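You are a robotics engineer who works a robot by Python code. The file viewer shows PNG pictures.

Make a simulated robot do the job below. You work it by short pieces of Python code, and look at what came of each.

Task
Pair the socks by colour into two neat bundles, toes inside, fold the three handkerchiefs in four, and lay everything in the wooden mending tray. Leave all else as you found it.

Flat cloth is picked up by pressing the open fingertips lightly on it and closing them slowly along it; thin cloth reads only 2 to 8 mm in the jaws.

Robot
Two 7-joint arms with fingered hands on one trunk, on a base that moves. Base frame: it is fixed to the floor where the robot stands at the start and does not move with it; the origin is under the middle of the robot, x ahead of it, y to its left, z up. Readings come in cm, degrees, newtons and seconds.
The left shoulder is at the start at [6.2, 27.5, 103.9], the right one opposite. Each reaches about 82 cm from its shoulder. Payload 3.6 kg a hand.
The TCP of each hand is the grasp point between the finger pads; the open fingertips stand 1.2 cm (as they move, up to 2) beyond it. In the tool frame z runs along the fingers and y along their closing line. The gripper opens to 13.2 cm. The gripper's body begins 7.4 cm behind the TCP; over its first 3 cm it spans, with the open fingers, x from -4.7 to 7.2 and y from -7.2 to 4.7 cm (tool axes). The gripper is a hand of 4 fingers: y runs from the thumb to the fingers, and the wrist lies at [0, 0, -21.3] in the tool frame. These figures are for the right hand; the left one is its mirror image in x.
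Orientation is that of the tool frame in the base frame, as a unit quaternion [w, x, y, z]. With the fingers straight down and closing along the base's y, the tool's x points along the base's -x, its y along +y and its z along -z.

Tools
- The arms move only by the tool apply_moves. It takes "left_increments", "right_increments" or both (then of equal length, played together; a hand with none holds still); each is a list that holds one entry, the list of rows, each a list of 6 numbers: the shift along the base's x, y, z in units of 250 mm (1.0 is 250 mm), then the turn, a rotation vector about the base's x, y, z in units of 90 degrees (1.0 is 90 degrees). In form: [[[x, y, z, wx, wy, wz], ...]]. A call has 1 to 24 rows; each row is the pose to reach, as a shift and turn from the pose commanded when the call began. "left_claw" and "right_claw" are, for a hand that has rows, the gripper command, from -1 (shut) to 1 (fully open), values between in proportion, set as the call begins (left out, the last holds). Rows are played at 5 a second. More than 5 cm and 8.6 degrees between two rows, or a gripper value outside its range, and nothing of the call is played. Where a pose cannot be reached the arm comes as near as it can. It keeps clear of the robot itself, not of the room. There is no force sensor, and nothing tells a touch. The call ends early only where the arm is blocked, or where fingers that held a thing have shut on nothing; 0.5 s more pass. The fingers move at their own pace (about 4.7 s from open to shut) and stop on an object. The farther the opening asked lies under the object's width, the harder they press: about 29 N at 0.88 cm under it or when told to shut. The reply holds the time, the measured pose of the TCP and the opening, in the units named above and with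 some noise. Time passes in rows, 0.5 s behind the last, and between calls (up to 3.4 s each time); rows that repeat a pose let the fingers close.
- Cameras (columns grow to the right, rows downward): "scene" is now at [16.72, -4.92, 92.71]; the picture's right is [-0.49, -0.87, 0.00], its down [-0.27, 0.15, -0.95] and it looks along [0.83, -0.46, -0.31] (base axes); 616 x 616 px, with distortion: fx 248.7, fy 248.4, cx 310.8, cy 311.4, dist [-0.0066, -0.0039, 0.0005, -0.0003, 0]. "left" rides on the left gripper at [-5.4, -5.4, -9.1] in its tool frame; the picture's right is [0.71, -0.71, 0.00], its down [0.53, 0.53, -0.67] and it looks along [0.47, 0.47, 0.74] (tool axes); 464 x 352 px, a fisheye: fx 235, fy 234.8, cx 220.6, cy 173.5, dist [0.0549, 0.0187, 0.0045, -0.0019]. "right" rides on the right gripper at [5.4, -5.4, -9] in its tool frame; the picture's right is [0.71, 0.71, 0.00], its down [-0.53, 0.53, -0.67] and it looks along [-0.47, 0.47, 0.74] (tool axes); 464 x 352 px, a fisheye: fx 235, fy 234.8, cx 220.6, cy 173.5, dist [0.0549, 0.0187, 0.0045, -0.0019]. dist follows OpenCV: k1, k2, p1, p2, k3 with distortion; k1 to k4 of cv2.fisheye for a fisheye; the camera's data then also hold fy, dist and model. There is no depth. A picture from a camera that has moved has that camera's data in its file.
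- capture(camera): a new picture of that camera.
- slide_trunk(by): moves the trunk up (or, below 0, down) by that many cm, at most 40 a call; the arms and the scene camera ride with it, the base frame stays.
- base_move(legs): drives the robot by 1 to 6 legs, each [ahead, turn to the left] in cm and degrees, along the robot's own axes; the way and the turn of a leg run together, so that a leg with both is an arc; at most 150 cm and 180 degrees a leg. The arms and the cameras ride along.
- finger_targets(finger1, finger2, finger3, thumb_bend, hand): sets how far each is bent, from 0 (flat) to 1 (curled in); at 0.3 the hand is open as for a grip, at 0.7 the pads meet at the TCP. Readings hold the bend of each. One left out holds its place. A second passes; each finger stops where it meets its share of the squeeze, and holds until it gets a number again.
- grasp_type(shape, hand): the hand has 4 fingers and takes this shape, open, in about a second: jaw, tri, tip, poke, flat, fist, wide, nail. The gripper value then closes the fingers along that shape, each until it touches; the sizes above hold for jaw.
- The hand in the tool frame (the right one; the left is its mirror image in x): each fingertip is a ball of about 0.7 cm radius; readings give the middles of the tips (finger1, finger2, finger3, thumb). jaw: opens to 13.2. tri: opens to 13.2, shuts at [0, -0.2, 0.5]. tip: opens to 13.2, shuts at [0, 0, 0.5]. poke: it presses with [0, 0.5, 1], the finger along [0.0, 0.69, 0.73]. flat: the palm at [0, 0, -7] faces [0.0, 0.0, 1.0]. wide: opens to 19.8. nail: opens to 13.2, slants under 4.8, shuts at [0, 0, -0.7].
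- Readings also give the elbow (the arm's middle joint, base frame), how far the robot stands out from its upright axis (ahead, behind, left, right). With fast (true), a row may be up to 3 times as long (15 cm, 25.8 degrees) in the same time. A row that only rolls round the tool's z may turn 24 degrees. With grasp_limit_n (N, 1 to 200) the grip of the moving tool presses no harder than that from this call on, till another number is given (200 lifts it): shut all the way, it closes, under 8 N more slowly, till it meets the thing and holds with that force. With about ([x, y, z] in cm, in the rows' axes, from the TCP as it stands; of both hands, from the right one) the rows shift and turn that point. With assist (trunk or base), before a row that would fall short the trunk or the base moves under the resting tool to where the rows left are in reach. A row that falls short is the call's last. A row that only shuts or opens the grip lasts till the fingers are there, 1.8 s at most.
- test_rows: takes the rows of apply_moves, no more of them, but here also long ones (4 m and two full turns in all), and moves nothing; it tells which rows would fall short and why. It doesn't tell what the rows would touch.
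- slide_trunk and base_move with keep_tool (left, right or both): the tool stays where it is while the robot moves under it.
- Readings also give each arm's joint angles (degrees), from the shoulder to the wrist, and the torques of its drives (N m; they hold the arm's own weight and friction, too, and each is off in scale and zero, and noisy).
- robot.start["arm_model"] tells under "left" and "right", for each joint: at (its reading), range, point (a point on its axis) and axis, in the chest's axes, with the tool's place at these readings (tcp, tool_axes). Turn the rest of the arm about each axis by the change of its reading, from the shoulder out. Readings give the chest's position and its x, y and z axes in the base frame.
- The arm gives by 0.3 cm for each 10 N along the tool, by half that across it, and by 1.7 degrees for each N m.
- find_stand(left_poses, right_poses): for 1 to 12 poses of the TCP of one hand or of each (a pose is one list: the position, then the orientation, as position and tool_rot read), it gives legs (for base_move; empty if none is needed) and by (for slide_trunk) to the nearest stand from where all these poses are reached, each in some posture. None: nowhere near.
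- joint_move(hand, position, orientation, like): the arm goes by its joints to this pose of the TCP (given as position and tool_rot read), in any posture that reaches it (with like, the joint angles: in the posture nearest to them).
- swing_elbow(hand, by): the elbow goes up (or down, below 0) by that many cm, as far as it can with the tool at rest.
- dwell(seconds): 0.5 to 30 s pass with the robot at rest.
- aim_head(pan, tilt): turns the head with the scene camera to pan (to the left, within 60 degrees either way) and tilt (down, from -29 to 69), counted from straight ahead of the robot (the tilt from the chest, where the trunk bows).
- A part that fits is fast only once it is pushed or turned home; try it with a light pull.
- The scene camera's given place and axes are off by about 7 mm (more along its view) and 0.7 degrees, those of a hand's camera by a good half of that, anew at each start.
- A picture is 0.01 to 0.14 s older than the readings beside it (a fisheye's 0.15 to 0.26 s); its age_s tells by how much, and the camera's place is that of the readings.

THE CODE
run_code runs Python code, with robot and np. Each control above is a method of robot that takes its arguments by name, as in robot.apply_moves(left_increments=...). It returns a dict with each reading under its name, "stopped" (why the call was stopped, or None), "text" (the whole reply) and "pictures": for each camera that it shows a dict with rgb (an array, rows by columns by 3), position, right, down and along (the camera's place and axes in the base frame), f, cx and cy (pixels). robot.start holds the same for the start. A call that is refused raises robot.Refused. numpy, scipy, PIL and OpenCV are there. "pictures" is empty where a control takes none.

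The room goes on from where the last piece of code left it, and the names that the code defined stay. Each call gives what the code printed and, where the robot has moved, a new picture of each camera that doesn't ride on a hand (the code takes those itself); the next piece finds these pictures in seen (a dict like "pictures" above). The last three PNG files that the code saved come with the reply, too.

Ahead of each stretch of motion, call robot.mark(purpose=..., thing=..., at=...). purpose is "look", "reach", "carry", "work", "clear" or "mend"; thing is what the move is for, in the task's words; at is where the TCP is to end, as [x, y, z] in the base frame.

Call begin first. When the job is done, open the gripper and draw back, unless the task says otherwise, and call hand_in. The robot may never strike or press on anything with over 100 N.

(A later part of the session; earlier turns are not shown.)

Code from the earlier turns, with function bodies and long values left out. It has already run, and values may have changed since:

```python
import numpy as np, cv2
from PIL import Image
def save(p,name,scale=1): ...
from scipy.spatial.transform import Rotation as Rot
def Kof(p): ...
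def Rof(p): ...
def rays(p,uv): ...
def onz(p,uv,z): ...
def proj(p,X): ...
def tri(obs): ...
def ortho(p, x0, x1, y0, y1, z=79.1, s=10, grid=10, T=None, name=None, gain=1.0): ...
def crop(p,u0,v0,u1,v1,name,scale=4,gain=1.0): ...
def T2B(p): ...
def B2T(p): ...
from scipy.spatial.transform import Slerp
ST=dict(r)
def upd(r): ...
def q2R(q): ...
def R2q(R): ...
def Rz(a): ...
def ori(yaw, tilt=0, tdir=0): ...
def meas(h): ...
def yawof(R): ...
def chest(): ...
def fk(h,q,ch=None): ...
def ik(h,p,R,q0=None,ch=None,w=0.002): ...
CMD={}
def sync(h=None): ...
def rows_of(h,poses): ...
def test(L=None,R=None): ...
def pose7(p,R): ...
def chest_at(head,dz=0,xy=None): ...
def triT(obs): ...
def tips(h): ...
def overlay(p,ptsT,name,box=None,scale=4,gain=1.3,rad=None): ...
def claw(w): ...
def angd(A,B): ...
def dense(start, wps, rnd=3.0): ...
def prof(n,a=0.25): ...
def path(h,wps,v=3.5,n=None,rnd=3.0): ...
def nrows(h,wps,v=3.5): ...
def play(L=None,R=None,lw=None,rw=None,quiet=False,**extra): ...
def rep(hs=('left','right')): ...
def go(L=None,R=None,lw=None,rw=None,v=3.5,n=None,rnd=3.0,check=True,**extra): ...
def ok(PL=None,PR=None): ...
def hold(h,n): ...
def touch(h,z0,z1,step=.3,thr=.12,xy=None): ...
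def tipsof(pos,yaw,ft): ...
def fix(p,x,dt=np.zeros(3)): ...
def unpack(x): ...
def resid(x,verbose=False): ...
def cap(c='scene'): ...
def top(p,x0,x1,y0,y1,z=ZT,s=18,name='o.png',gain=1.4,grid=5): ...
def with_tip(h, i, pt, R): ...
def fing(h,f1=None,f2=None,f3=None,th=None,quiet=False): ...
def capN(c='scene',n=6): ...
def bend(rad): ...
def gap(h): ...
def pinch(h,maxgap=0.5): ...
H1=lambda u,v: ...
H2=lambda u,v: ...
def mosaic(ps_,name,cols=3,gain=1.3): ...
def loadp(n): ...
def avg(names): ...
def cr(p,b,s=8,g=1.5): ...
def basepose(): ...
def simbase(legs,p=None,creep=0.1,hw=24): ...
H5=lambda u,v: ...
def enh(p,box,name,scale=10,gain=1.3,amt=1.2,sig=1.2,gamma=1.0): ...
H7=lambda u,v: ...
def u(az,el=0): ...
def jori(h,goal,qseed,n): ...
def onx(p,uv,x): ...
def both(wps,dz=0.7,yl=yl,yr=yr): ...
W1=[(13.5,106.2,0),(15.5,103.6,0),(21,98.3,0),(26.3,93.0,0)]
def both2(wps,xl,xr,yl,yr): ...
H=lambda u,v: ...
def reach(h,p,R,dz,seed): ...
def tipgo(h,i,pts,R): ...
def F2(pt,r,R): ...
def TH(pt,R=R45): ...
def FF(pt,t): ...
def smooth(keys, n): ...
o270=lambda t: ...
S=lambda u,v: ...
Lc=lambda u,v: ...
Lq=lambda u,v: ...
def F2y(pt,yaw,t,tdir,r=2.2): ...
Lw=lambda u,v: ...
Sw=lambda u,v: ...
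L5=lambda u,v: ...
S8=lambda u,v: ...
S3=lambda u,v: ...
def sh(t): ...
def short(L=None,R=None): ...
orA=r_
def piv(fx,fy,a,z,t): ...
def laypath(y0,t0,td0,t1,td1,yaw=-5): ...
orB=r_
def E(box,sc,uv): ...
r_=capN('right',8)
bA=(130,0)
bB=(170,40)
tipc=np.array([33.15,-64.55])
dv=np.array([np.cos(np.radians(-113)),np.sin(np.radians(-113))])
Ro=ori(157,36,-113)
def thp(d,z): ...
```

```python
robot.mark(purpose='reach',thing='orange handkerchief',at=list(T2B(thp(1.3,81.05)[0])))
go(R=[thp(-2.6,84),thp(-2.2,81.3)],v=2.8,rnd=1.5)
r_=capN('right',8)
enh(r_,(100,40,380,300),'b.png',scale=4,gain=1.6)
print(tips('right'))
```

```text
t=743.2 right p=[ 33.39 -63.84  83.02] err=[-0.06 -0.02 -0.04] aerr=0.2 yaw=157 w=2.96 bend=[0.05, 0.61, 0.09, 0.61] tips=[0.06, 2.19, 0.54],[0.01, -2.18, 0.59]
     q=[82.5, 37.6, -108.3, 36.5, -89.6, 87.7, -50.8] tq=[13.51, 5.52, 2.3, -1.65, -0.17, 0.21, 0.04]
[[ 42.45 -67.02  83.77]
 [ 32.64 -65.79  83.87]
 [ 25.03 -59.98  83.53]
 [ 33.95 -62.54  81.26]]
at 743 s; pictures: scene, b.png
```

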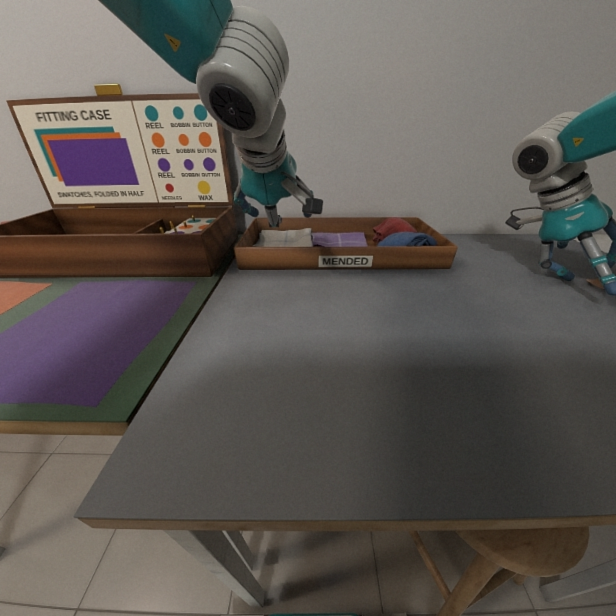

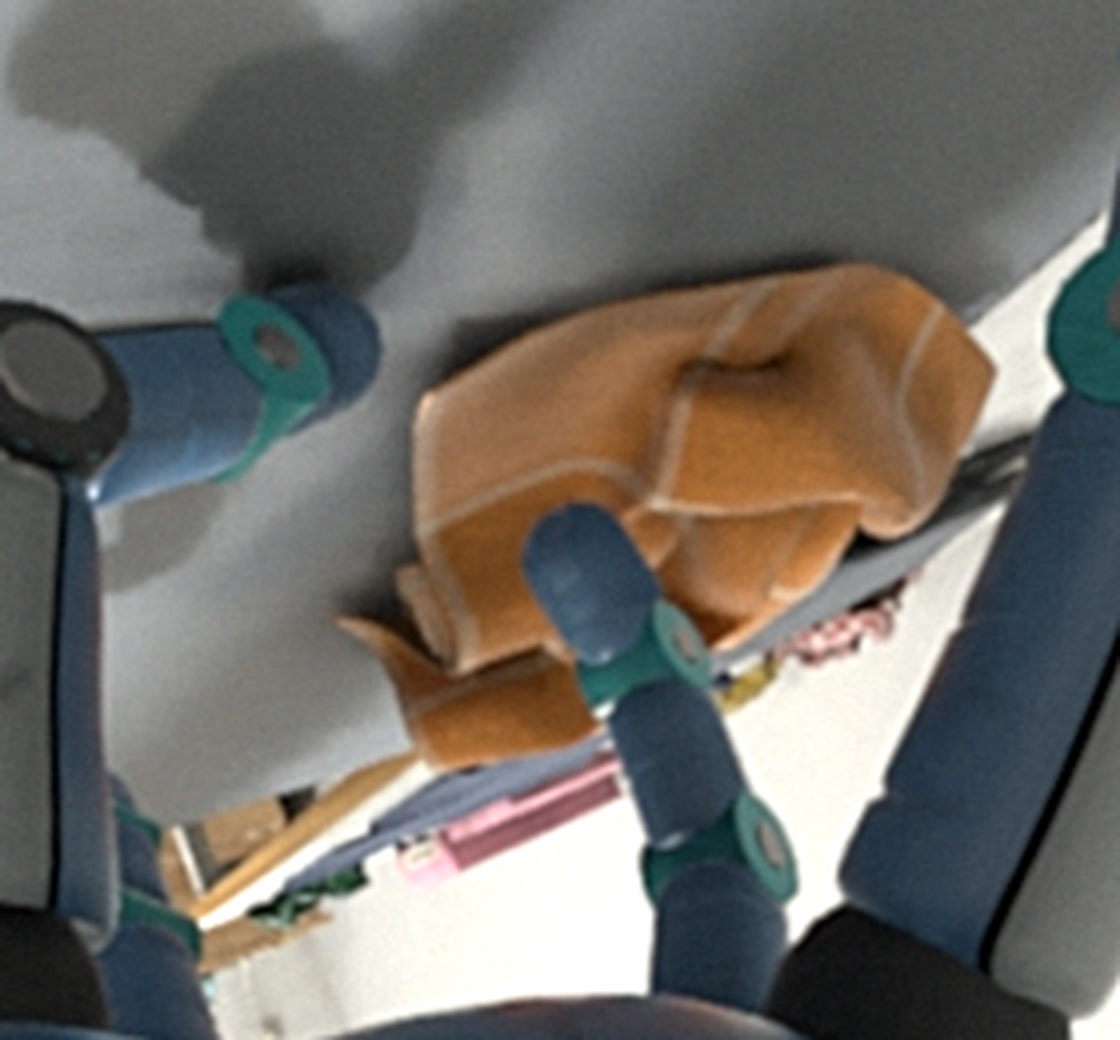

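```python
orC=r_
print(triT([(orB,E(bB,7,(207,192))),(orC,E((100,40),4,(425,397)))]),triT([(orA,E(bA,7,(143,523))),(orC,E((100,40),4,(425,397)))]))
print(triT([(orB,E(bB,7,(262,652))),(orC,E((100,40),4,(420,530)))]))
for z in (81.0,80.8,80.6):
    play(R=[thp(-1.8,z)],quiet=True); e=meas('right')[0][2]-CMD['right'][0][2]; print(z,round(e,2),tips('right')[3],ST['right_joint torques'][:4])
    if e>0.07: break
```

```text
(array([ 32.93, -64.48,  81.29]), array([0.06, 0.06])) (array([ 33.14, -64.46,  81.34]), array([0.18, 0.18]))
(array([ 27.19, -67.26,  80.69]), array([0., 0.]))
81.0 -0.02 [ 33.87 -62.86  80.98] [12.83, 5.63, 2.32, -1.66]
80.8 0.03 [ 33.85 -62.91  81.04] [12.16, 4.51, 2.5, -1.77]
80.6 0.18 [ 33.9  -62.91  81.  ] [11.05, 5.05, 2.06, -1.34]
at 745 s; pictures: scene
```

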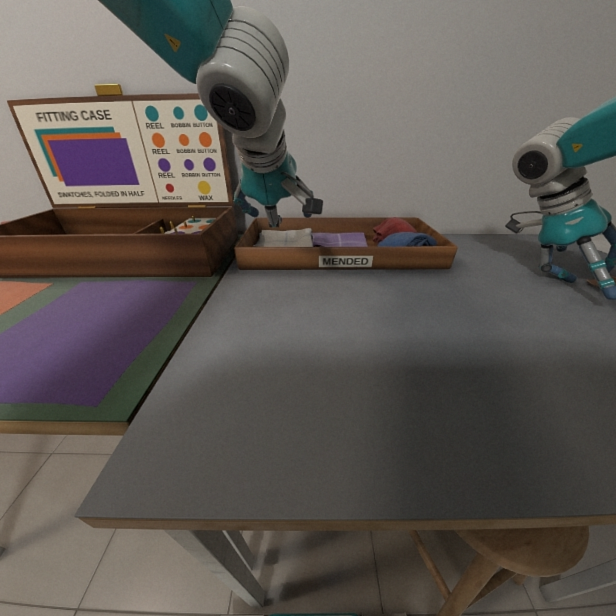

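```python
p0=CMD['right'][0].copy(); print(p0,ST['right_fingertips'][3])
tipc=np.array([32.97,-64.47]); th_off=Ro@np.array([0.01,-2.18,0.59])
def thp(d,z): return (np.array([*(tipc+d*dv),z])-th_off,Ro)
play(R=[thp(d,z) for d,z in [(-1.4,80.95),(-0.9,80.97),(-0.5,81.0),(-0.15,81.1),(0.2,81.25),(0.6,81.4)]])
r_=capN('right',8)
enh(r_,(100,40,380,300),'b.png',scale=4,gain=1.6)
print(tips('right'))
```

```text
[ 33.3  -64.16  82.15] [0.04, -1.78, 0.35]
t=746.8 right p=[ 32.14 -66.32  83.09] err=[-0.03  0.   -0.07] aerr=0.2 yaw=157 w=2.96 bend=[0.05, 0.61, 0.09, 0.61] tips=[0.06, 2.19, 0.54],[-0.03, -2.38, 0.67]
     q=[82.7, 43.1, -108.8, 43.3, -90.3, 86.2, -49.3] tq=[13.25, 4.63, 2.6, -2.19, -0.16, 0.38, -0.01]
[[ 41.2  -69.49  83.84]
 [ 31.39 -68.27  83.94]
 [ 23.79 -62.46  83.6 ]
 [ 32.71 -64.9   81.15]]
at 747 s; pictures: scene, b.png
```

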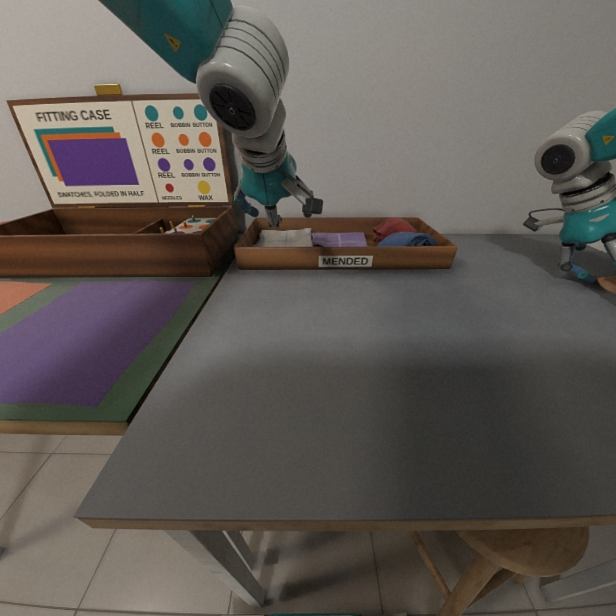

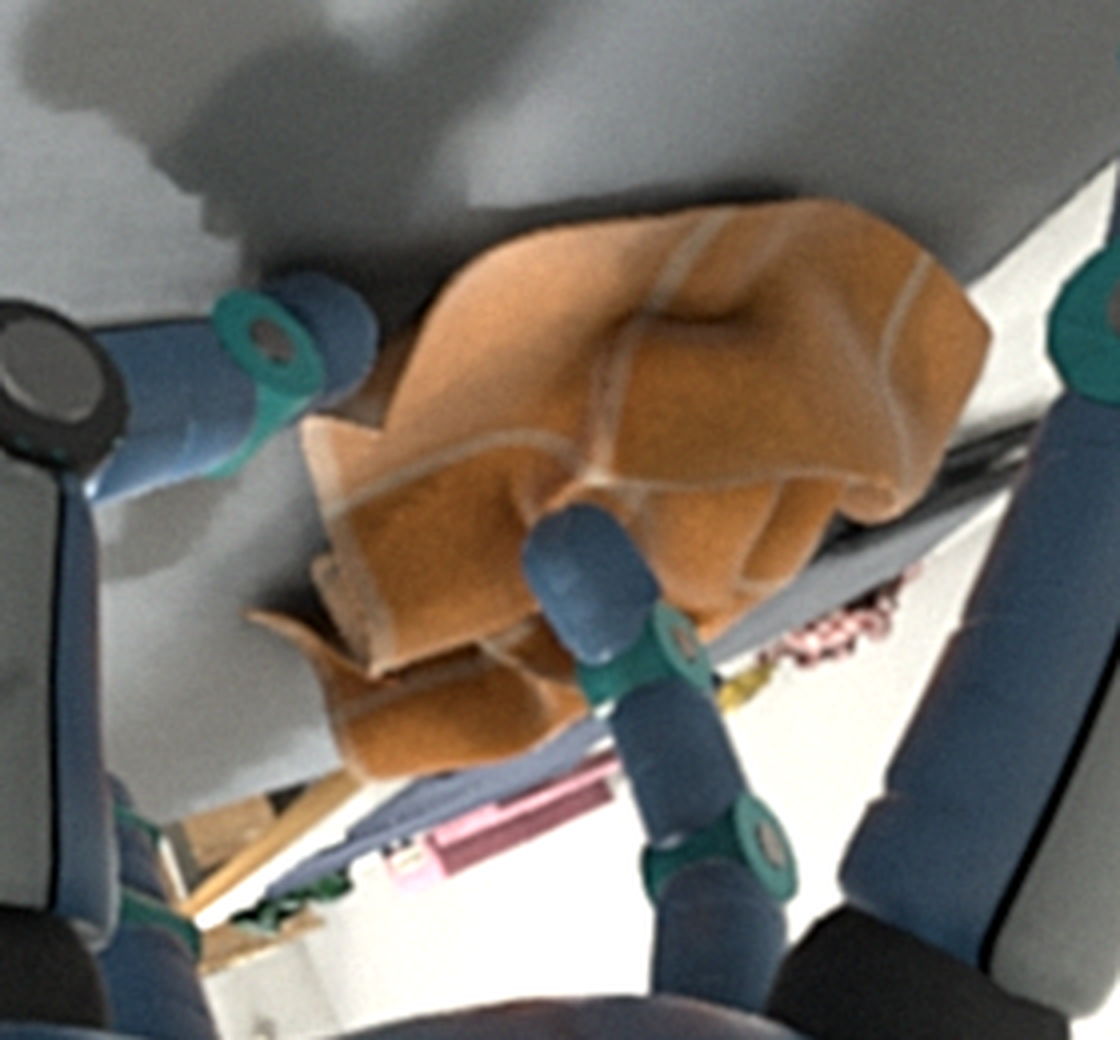

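```python
play(R=[thp(d,z) for d,z in [(1.0,81.4),(1.4,81.35),(1.8,81.3)]])
r_=capN('right',8); s=capN('scene',6)
enh(r_,(100,40,380,300),'b.png',scale=4,gain=1.6)
print(tips('right'))
```

```text
t=748.0 right p=[ 31.65 -67.45  83.01] err=[-0.05 -0.02 -0.05] aerr=0.2 yaw=157 w=2.92 bend=[0.05, 0.61, 0.09, 0.62] tips=[0.06, 2.19, 0.54],[0.03, -2.22, 0.63]
     q=[82.5, 44.9, -109.0, 44.9, -90.7, 85.4, -49.3] tq=[12.47, 4.91, 2.64, -2.18, -0.17, 0.19, -0.06]
[[ 40.71 -70.62  83.76]
 [ 30.9  -69.4   83.86]
 [ 23.3  -63.59  83.52]
 [ 32.23 -66.15  81.19]]
at 748 s; pictures: scene, b.png
```

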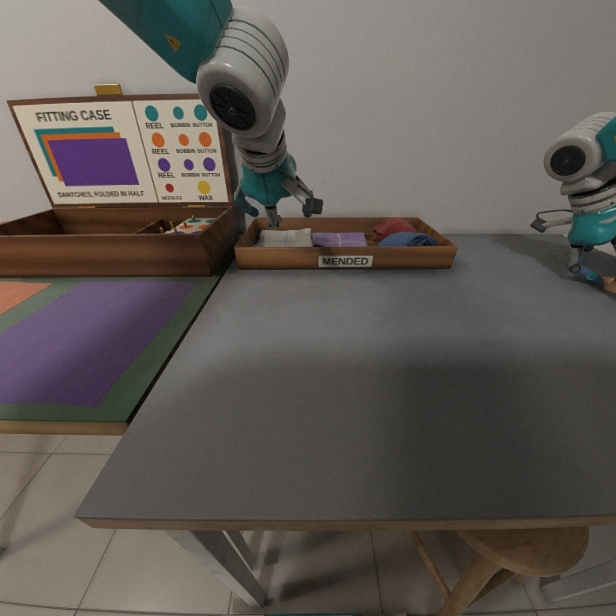

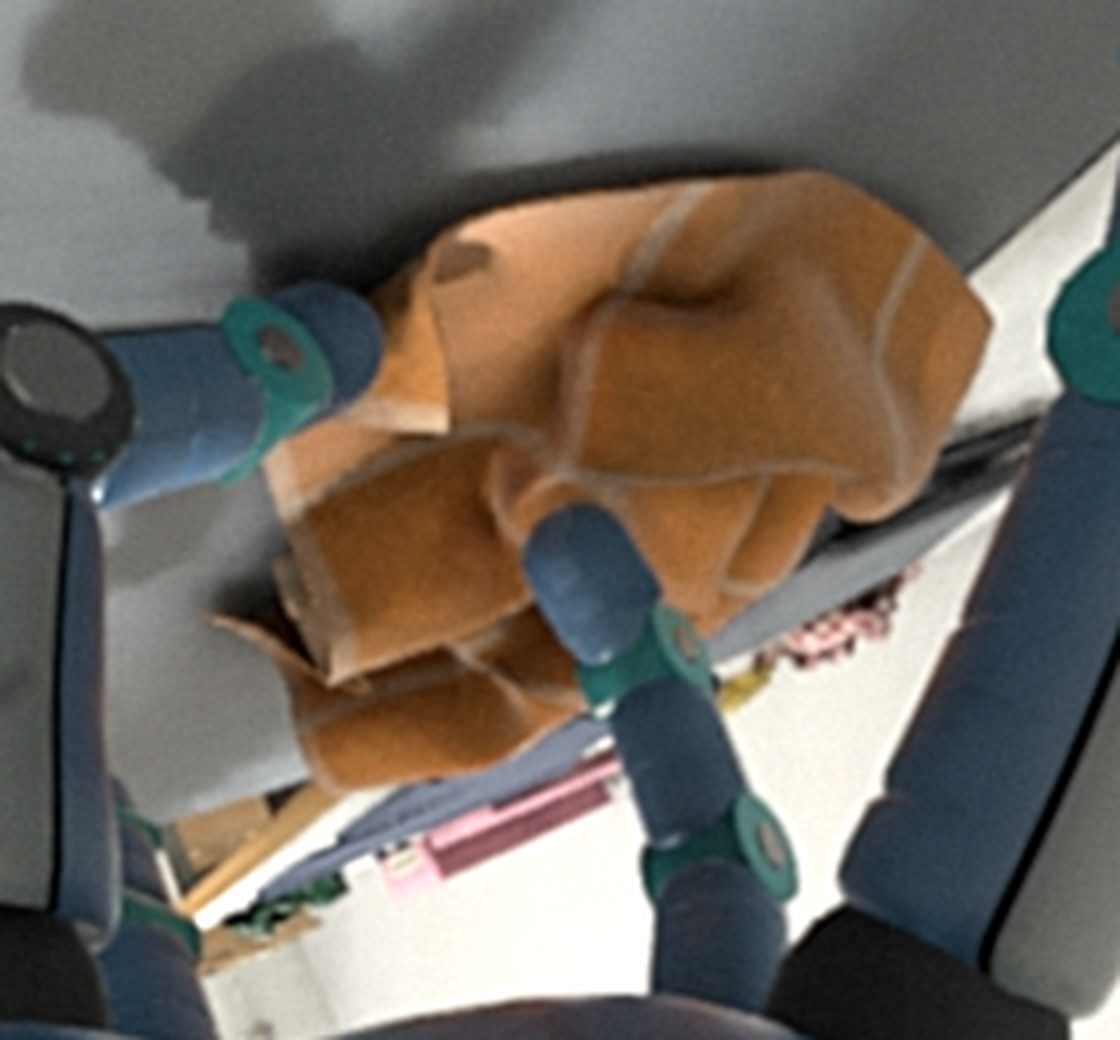

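```python
def onplane(p,uv,P0,n):
    o=B2T(p['position']); d=B2T(np.array(p['position'])+rays(p,np.array(uv,float)))-o
    t=((np.array(P0)-o)@n)/(d@n); return o+d*t[:,None]
nrm=np.array([dv[1],-dv[0],0])
X=onplane(r_,[E((100,40),4,(447,432)),E((100,40),4,(330,340))],[*tipc,81],nrm); print(X,(X[:,:2]-tipc)@dv)
print(B2T(onz(r_,[E((100,40),4,p) for p in [(430,255),(262,460),(460,260)]],80.7)))
enh(s,(556,250,616,300),'a.png',scale=16,gain=2.2)
```

```text
[[ 31.55 -67.81  82.17]
 [ 32.19 -66.31  81.02]] [3.63 2.  ]
[[ 33.33 -67.39  80.7 ]
 [ 29.06 -66.39  80.7 ]
 [ 33.24 -67.88  80.7 ]]
at 748 s; pictures: a.png
```

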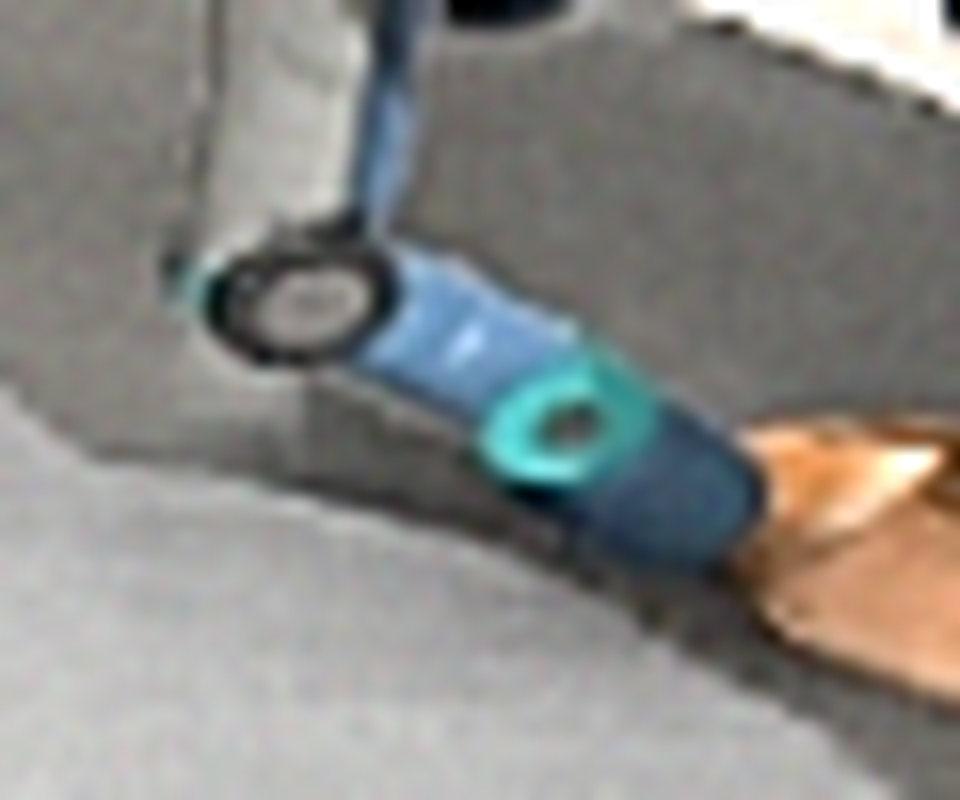

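```python
def thp2(d,z,t):
    R=ori(157,t,-113); return (np.array([*(tipc+d*dv),z])-R@np.array([0.01,-2.18,0.59]),R)
K=smooth([[0,1.8,81.3,36],[1,0.7,81.3,22],[2,0.4,81.2,8],[3,0.35,81.05,0]],9)
PR=[thp2(*k) for k in K]
if ok(None,PR): play(R=PR)
r_=capN('right',8); s=capN('scene',6)
enh(r_,(100,40,380,300),'b.png',scale=4,gain=1.8)
enh(s,(556,250,616,300),'a.png',scale=16,gain=2.2)
print(tips('right'))
```

```text
t=750.1 right p=[ 31.94 -66.8   81.62] err=[-0.03 -0.   -0.02] aerr=0.3 yaw=157 w=2.92 bend=[0.05, 0.61, 0.09, 0.61] tips=[0.06, 2.19, 0.54],[0.03, -2.22, 0.63]
     q=[75.1, 62.6, -92.8, 54.9, -73.5, 68.5, -62.3] tq=[10.66, 5.57, 4.27, -1.29, 0.11, 0.11, -0.03]
[[ 40.76 -70.52  82.6 ]
 [ 31.14 -68.84  81.09]
 [ 23.46 -63.22  82.19]
 [ 32.84 -64.77  80.98]]
at 750 s; pictures: scene, b.png, a.png
```

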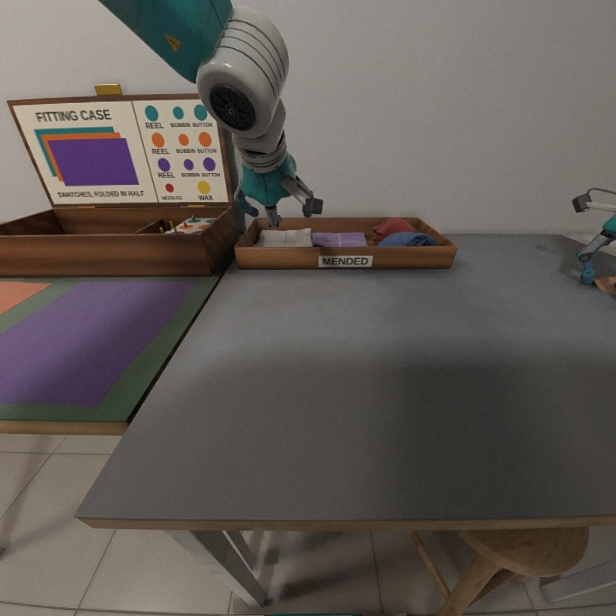

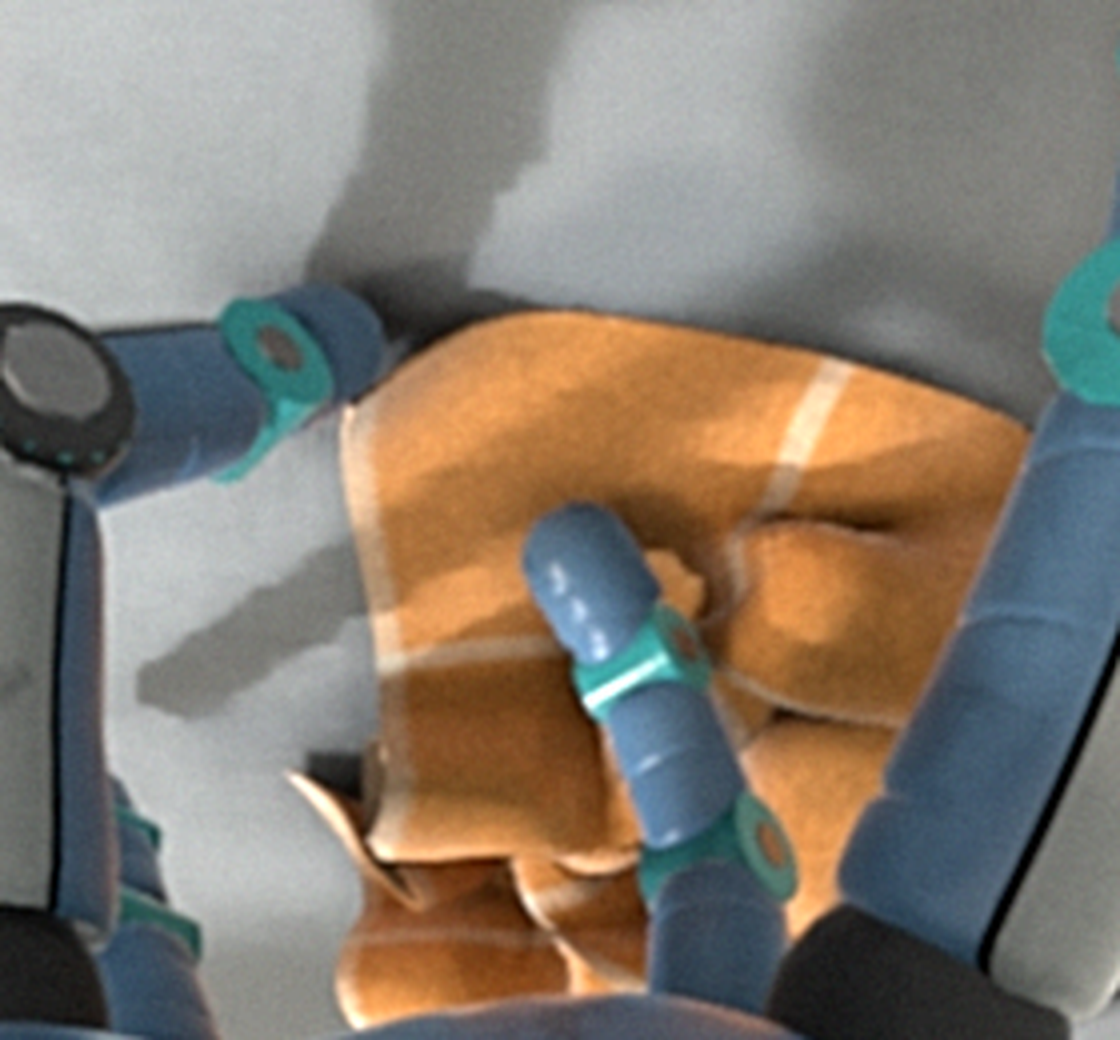

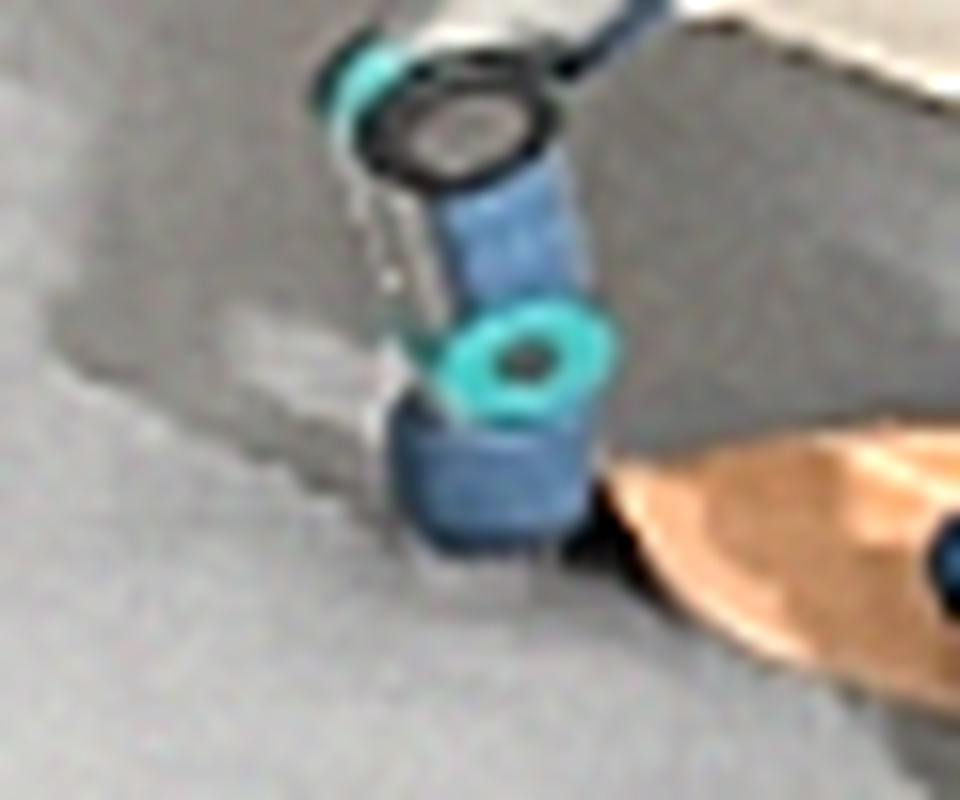

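```python
p,R=thp2(0.35,80.95,0)
play(R=[(p,R)]*8,rw=0)
r_=capN('right',8)
enh(r_,(100,40,380,300),'b.png',scale=4,gain=1.8)
print(tips('right'))
```

```text
t=752.1 right p=[ 31.92 -66.81  81.8 ] err=[-0.05 -0.02  0.26] aerr=0.4 yaw=157 w=0.0 bend=[0.12, 0.68, 0.16, 0.7] tips=[0.07, 0.78, 0.71],[-0.01, -0.27, 0.76]
     q=[75.2, 62.6, -92.8, 54.9, -73.6, 68.7, -62.3] tq=[8.8, 4.36, 3.03, -0.78, 0.05, -0.25, 0.01]
[[ 40.23 -70.36  82.32]
 [ 31.68 -67.56  81.09]
 [ 24.06 -63.41  81.89]
 [ 32.02 -66.56  81.04]]
at 752 s; pictures: scene, b.png
```

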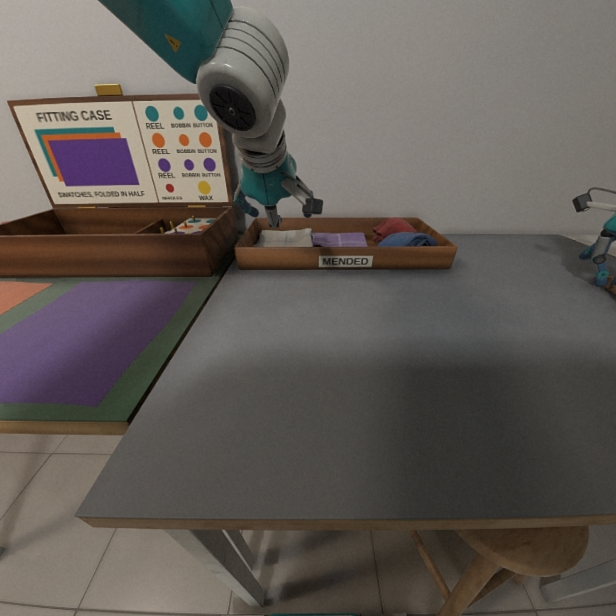

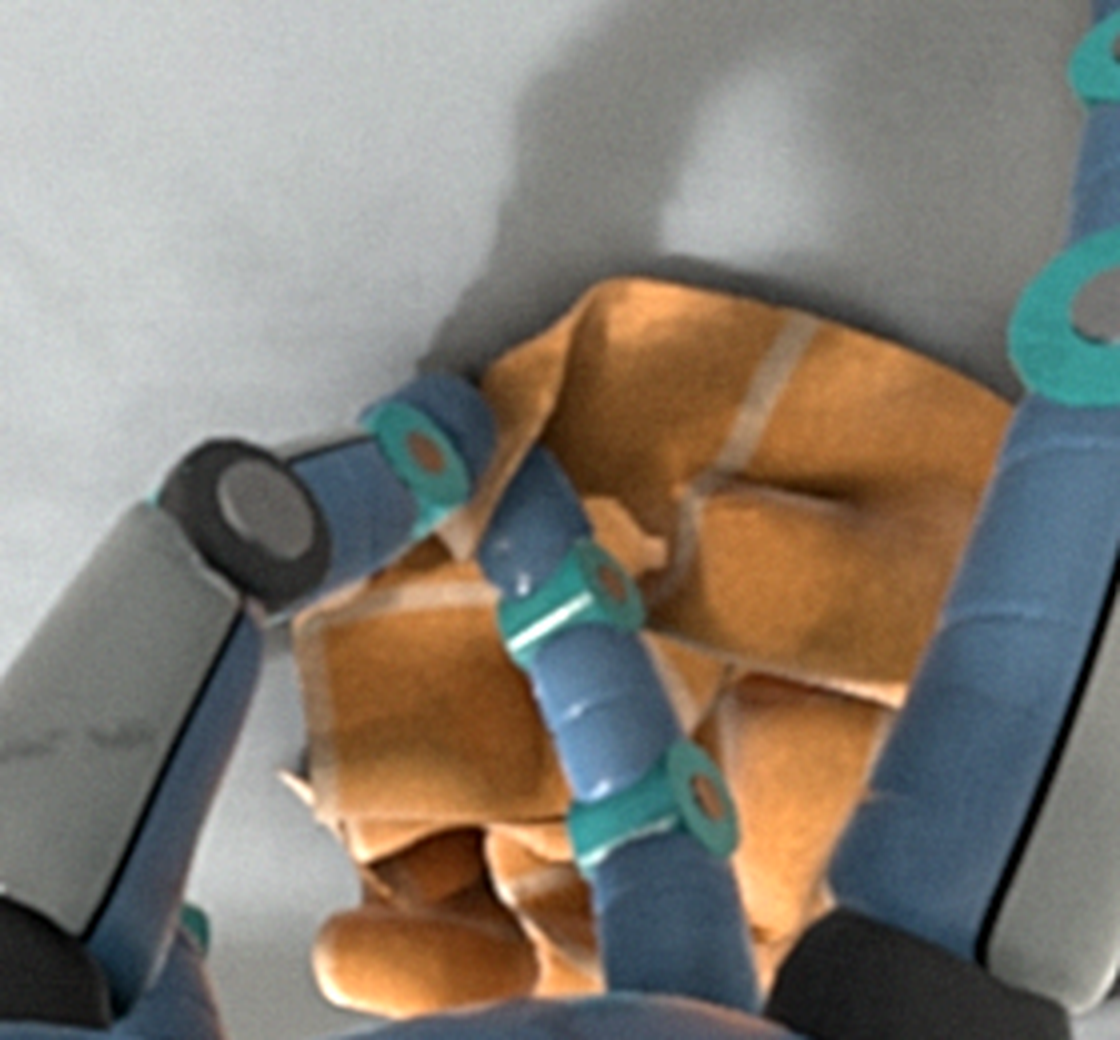

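```python
robot.mark(purpose='carry',thing='orange handkerchief',at=list(T2B([25,-29,120])))
go(R=[([31,-67.5,86],ori(157,0,0))],v=2)
r=upd(robot.slide_trunk(by=14)); print(r['stopped']); sync(); print(CMD['left'][0],CMD['right'][0],ST['right_width'])
s=capN('scene',4); r_=capN('right',6); l=capN('left',4)
Image.fromarray(np.clip(np.hstack([l['rgb'],r_['rgb']])*1.5,0,255).astype(np.uint8)).resize((1856,704),Image.LANCZOS).save('b.png')
enh(s,(230,250,450,340),'a.png',scale=6,gain=1.5)
```

```text
t=753.2 right p=[ 30.97 -67.57  85.97] err=[-0.03 -0.07 -0.03] aerr=0.4 yaw=157 w=0.0 bend=[0.26, 0.68, 0.21, 0.7] tips=[0.07, 0.78, 0.71],[-0.01, -0.27, 0.76]
     q=[78.6, 68.1, -92.2, 61.0, -74.0, 72.1, -60.7] tq=[10.92, 4.98, 4.29, -1.25, 0.1, 0.04, -0.03]
None
[ 40.6  -10.84 103.92] [ 30.97 -67.47  99.84] 0.0
at 756 s; pictures: scene, b.png, a.png
```

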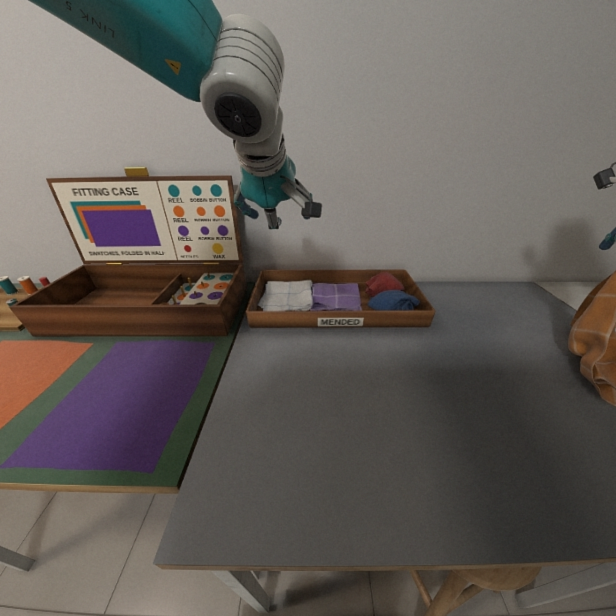

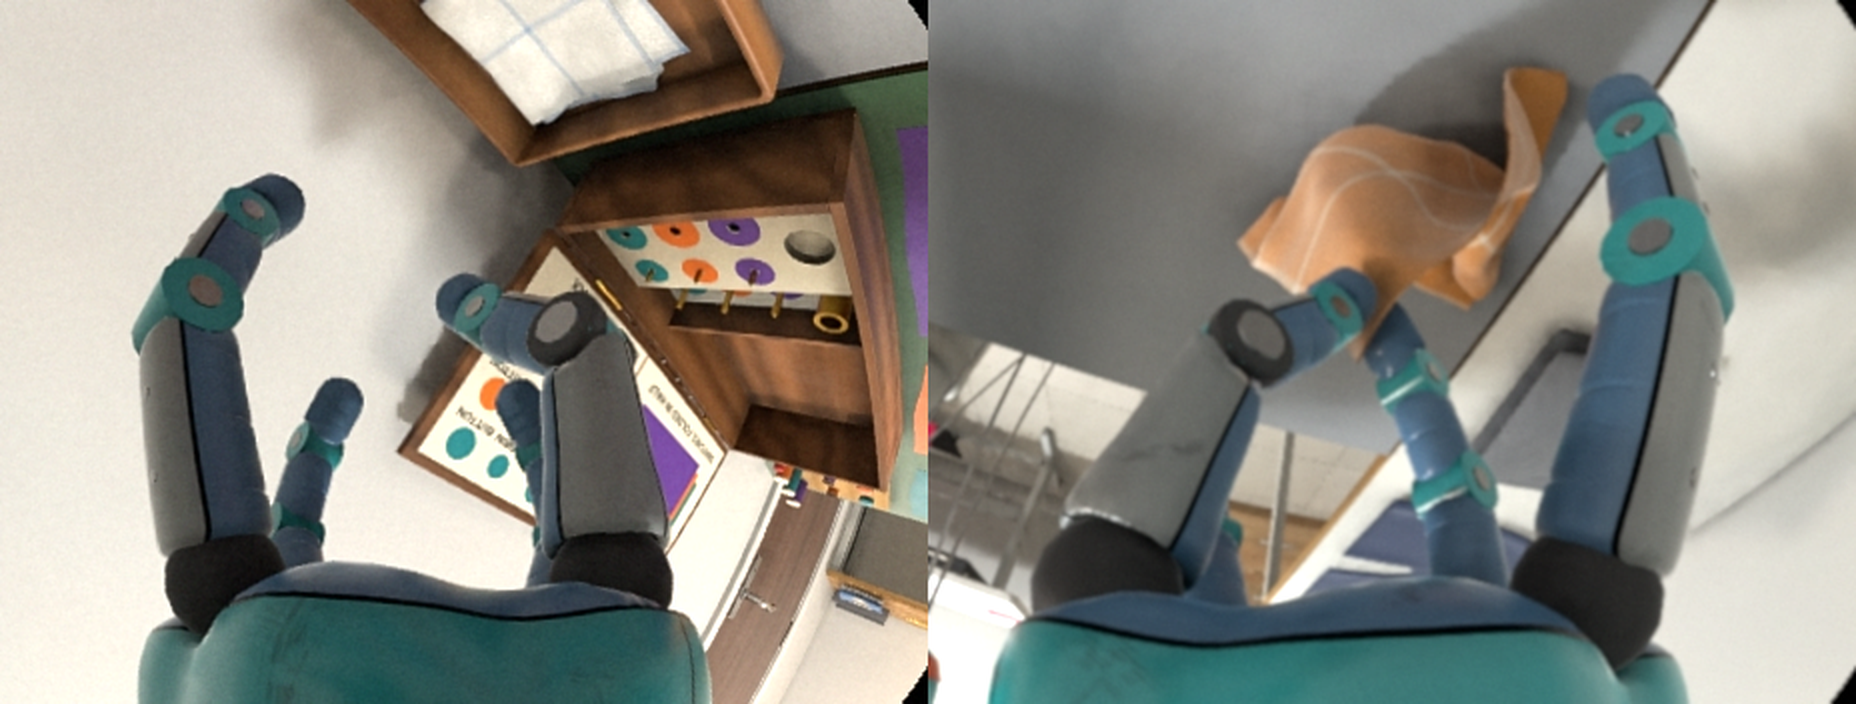

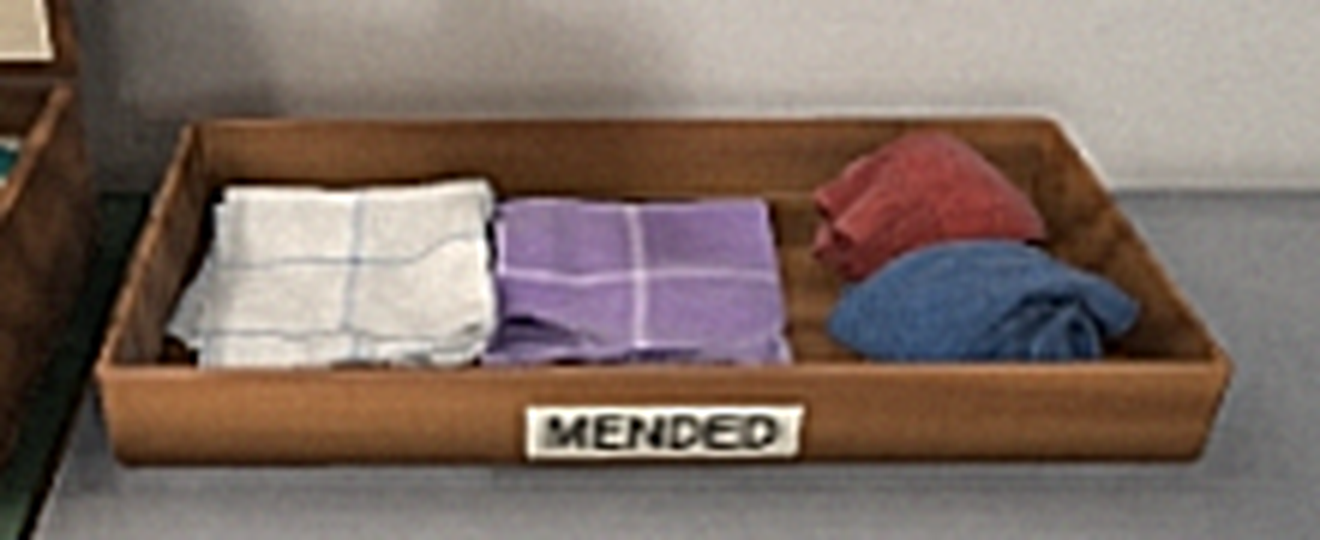

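```python
l=capN('left',10); s=capN('scene',10)
top(l,38,60,-22,0,s=40,name='c.png',gain=1.1,z=82,grid=2)
top(s,38,60,-34,0,s=32,name='a.png',gain=1.5,z=82,grid=2)
```

```text
at 756 s; pictures: c.png, a.png
```

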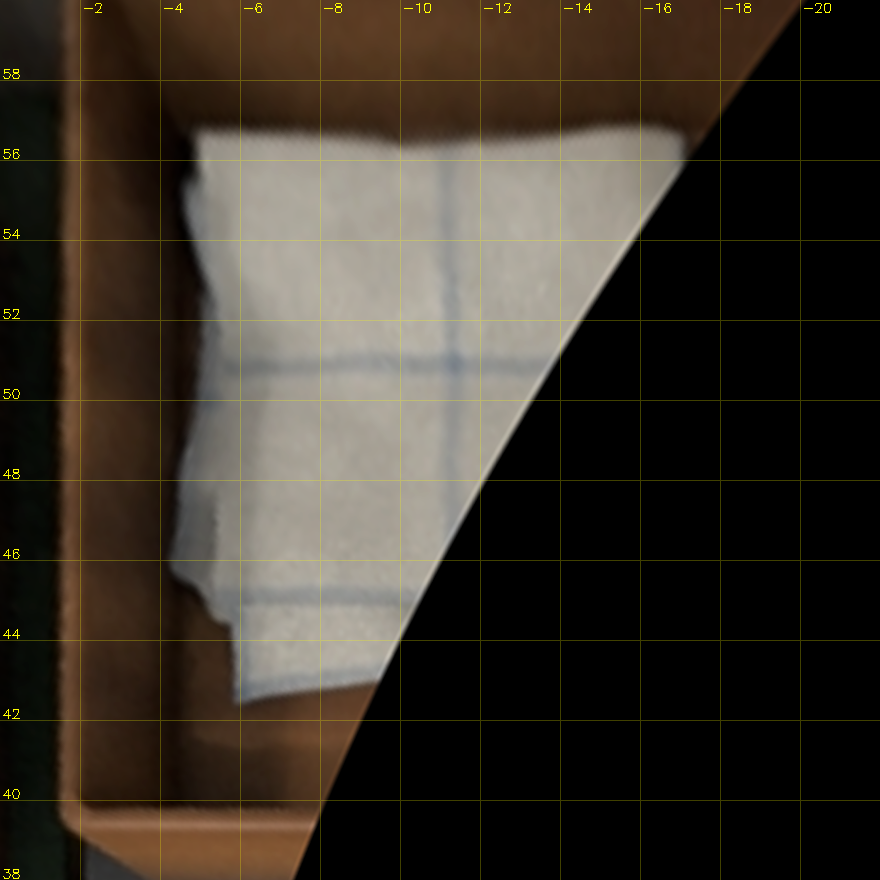

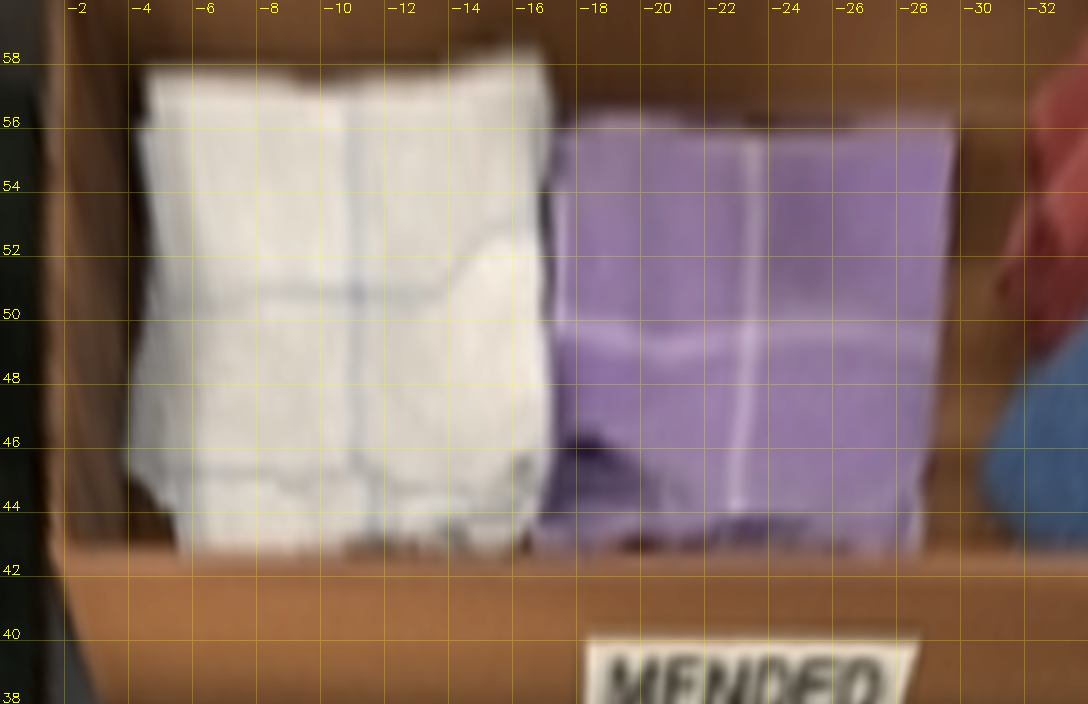

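```python
RL=ori(90,93,270)
for t in (20,35,50,65):
    PR=path('right',[([29,-63,112],ori(140,t/2,0)),([26,-48,119],ori(110,t,0)),([25,-29,120],ori(90,t,0))],v=3.3); print(t,len(PR),short(R=PR[::2]+[PR[-1]]))
for mid in [ori(0,45,-30),ori(-20,50,-45),ori(180,50,-45)]:
    PL=path('left',[([32,-6,102],mid),([25,-8,99],RL)],v=3.5); print(len(PL),short(L=PL[::2]+[PL[-1]]))
print(ST['left_joint angles'],angd(CMD['left'][1],RL))
```

```text
20 19 ok
35 20 ok
50 22 ok
65 24 ok
Traceback (most recent call last):
  File "code294", line 5, in <module>
    PL=path('left',[([32,-6,102],mid),([25,-8,99],RL)],v=3.5); print(len(PL),short(L=PL[::2]+[PL[-1]]))
                                                                             ~~~~~^^^^^^^^^^^^^^^^^^^^
  File "code236", line 3, in short
    t=test(L=L,R=R); m=[l for l in t.split('\n') if 'fall short' in l]
  File "code11", line 57, in test
    t=robot.test_rows(**kw); return t['text']
Refused: the rows must be a list of 1 to 24 entries
at 756 s; pictures: scene
```

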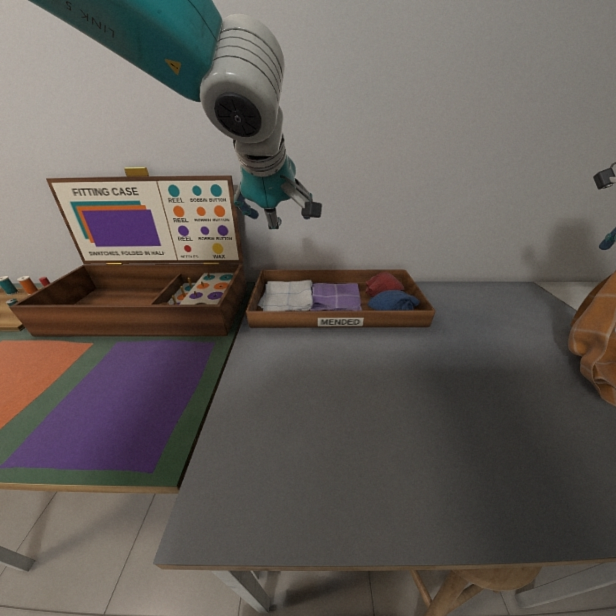

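```python
def sub(P): 
    idx=np.unique(np.linspace(0,len(P)-1,min(len(P),24)).round().astype(int)); return [P[i] for i in idx]
RL=ori(270,93,270)
PL=path('left',[([32,-7,101.5],ori(270,60,-45)),([25,-8,99],RL)],v=3.5); print(len(PL),short(L=sub(PL)))
rest=[([25,-26,99],RL),([19,-19,103.5],ori(270,75,270)),([22,-10,107],ori(270,35,290)),([24,-6.7,109],ori(270,20,0)),([16,-6.7,108],ori(270,30,0)),([13.5,-6.7,106],ori(270,35,0)),([26,-6.7,92.8],ori(270,35,0)),([16,-6.7,82.8],ori(270,37,0))]
print(short(L=PL[::3]+rest))
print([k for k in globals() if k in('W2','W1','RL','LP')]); print(globals().get('W2'))
```

```text
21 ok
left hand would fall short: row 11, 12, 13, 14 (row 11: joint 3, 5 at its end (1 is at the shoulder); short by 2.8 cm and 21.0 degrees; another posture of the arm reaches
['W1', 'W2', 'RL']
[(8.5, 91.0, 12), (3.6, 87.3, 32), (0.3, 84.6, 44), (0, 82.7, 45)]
at 756 s; pictures: scene
```

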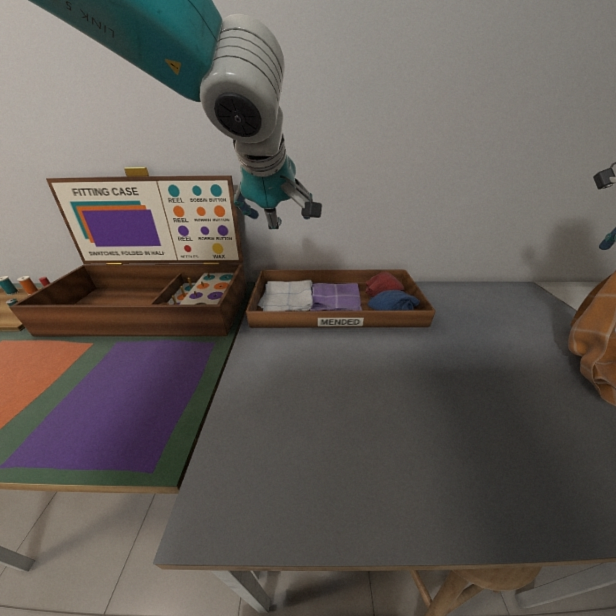

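```python
print(W1)
for yaw in (270,90):
    RLy=ori(yaw,93,270)
    pre=PL[::3] if yaw==270 else PL[::3]+[([25,-8,99],ori(180,93,270)),([25,-8,99],RLy)]
    rest=[([25,-26,99],RLy),([19,-19,103.5],ori(yaw,75,270)),([22,-10,107],ori(yaw,35,270)),([24,-6.7,109],ori(yaw,0,0)),([16,-6.7,108],ori(yaw,0,0)),([13.5,-6.7,106],ori(yaw,0,0)),([20.7,-6.7,98.2],ori(yaw,0,0)),([26,-6.7,92.8],ori(yaw,0,0)),([20,-6.7,87.3],ori(yaw,28,0)),([16,-6.7,82.8],ori(yaw,37,0))]
    print(yaw,len(pre),short(L=pre+rest))
```

```text
[(13.5, 106.2, 0), (15.5, 103.6, 0), (21, 98.3, 0), (26.3, 93.0, 0)]
270 7 left hand would fall short: row 11, 12, 13, 14, 15, 16, 17 (row 11: joint 3, 5 at its end (1 is at the shoulder); short by 3.1 cm and 25.0 degrees; another posture of the
90 9 left hand would fall short: row 9, 10, 11, 12, 13, 14, 15, 16, 17, 18, 19 (row 9: joint 5, 7 at its end (1 is at the shoulder); short by 0.1 cm and 57.0 degrees; another
at 756 s; pictures: scene
```

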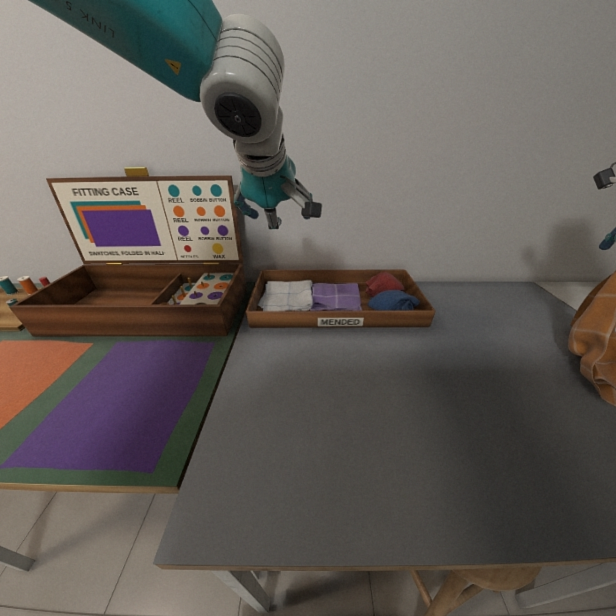

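```python
def chain(h,wps,q0,n=12,show=True):
    q=np.array(q0,float); out=[]
    for a,b in zip(wps[:-1],wps[1:]):
        sl=Slerp([0,1],Rot.from_matrix([a[1],b[1]]))
        for s_ in np.linspace(0,1,n+1)[1:]:
            q,e,an=ik(h,np.array(a[0])*(1-s_)+np.array(b[0])*s_,sl([s_]).as_matrix()[0],q0=q)
        out.append(q.copy())
        if show: print(np.round(b[0],1),np.round(q),round(e,2),round(an,1))
    return out
for yaw,q7 in ((270,-100),(90,80)):
    print(yaw)
    RLy=ori(yaw,93,270)
    back=[([24,-6.7,109],ori(yaw,0,0)),([24,-6.7,109],ori(yaw,0,0)),([22,-10,107],ori(yaw,35,270)),([19,-19,103.5],ori(yaw,75,270)),([25,-26,99],RLy),([25,-8,99],RLy)]
    chain('left',back,[101,24,-100,80,-85,75,q7])
print(ST['left_joint angles'])
```

```text
270
[ 24.   -6.7 109. ] [ 100.   40.  -92.   90.  -74.   76. -114.] 0.0 0.0
[ 22 -10 107] [  82.   53.  -81.  102.  -70.   49. -123.] 0.0 0.0
[ 19.  -19.  103.5] [  47.   39.  -60.   98.  -56.   31. -158.] 0.0 0.0
[ 25 -26  99] [  30.   -5.  -12.   68.  -90.   67. -170.] 2.09 5.0
[25 -8 99] [  25.    2.   11.   73.  -90.   93. -170.] 1.73 3.6
90
[ 24.   -6.7 109. ] [100.  40. -92.  90. -74.  76.  66.] 0.0 0.0
[ 22 -10 107] [ 82.  53. -81. 102. -70.  49.  57.] 0.0 0.0
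[ 19.  -19.  103.5] [ 47.  39. -60.  98. -56.  31.  22.] 0.0 0.0
[ 25 -26  99] [ 42.   9. -43.  55. -43.  53. -14.] 0.0 0.0
[25 -8 99] [ 34.  30. -37.  65. -38.  66. -13.] 0.0 0.0
[99.5, 24.7, -109.5, 77.4, -124.1, 50.2, -82.8]
at 756 s; pictures: none, as the robot has not moved
```

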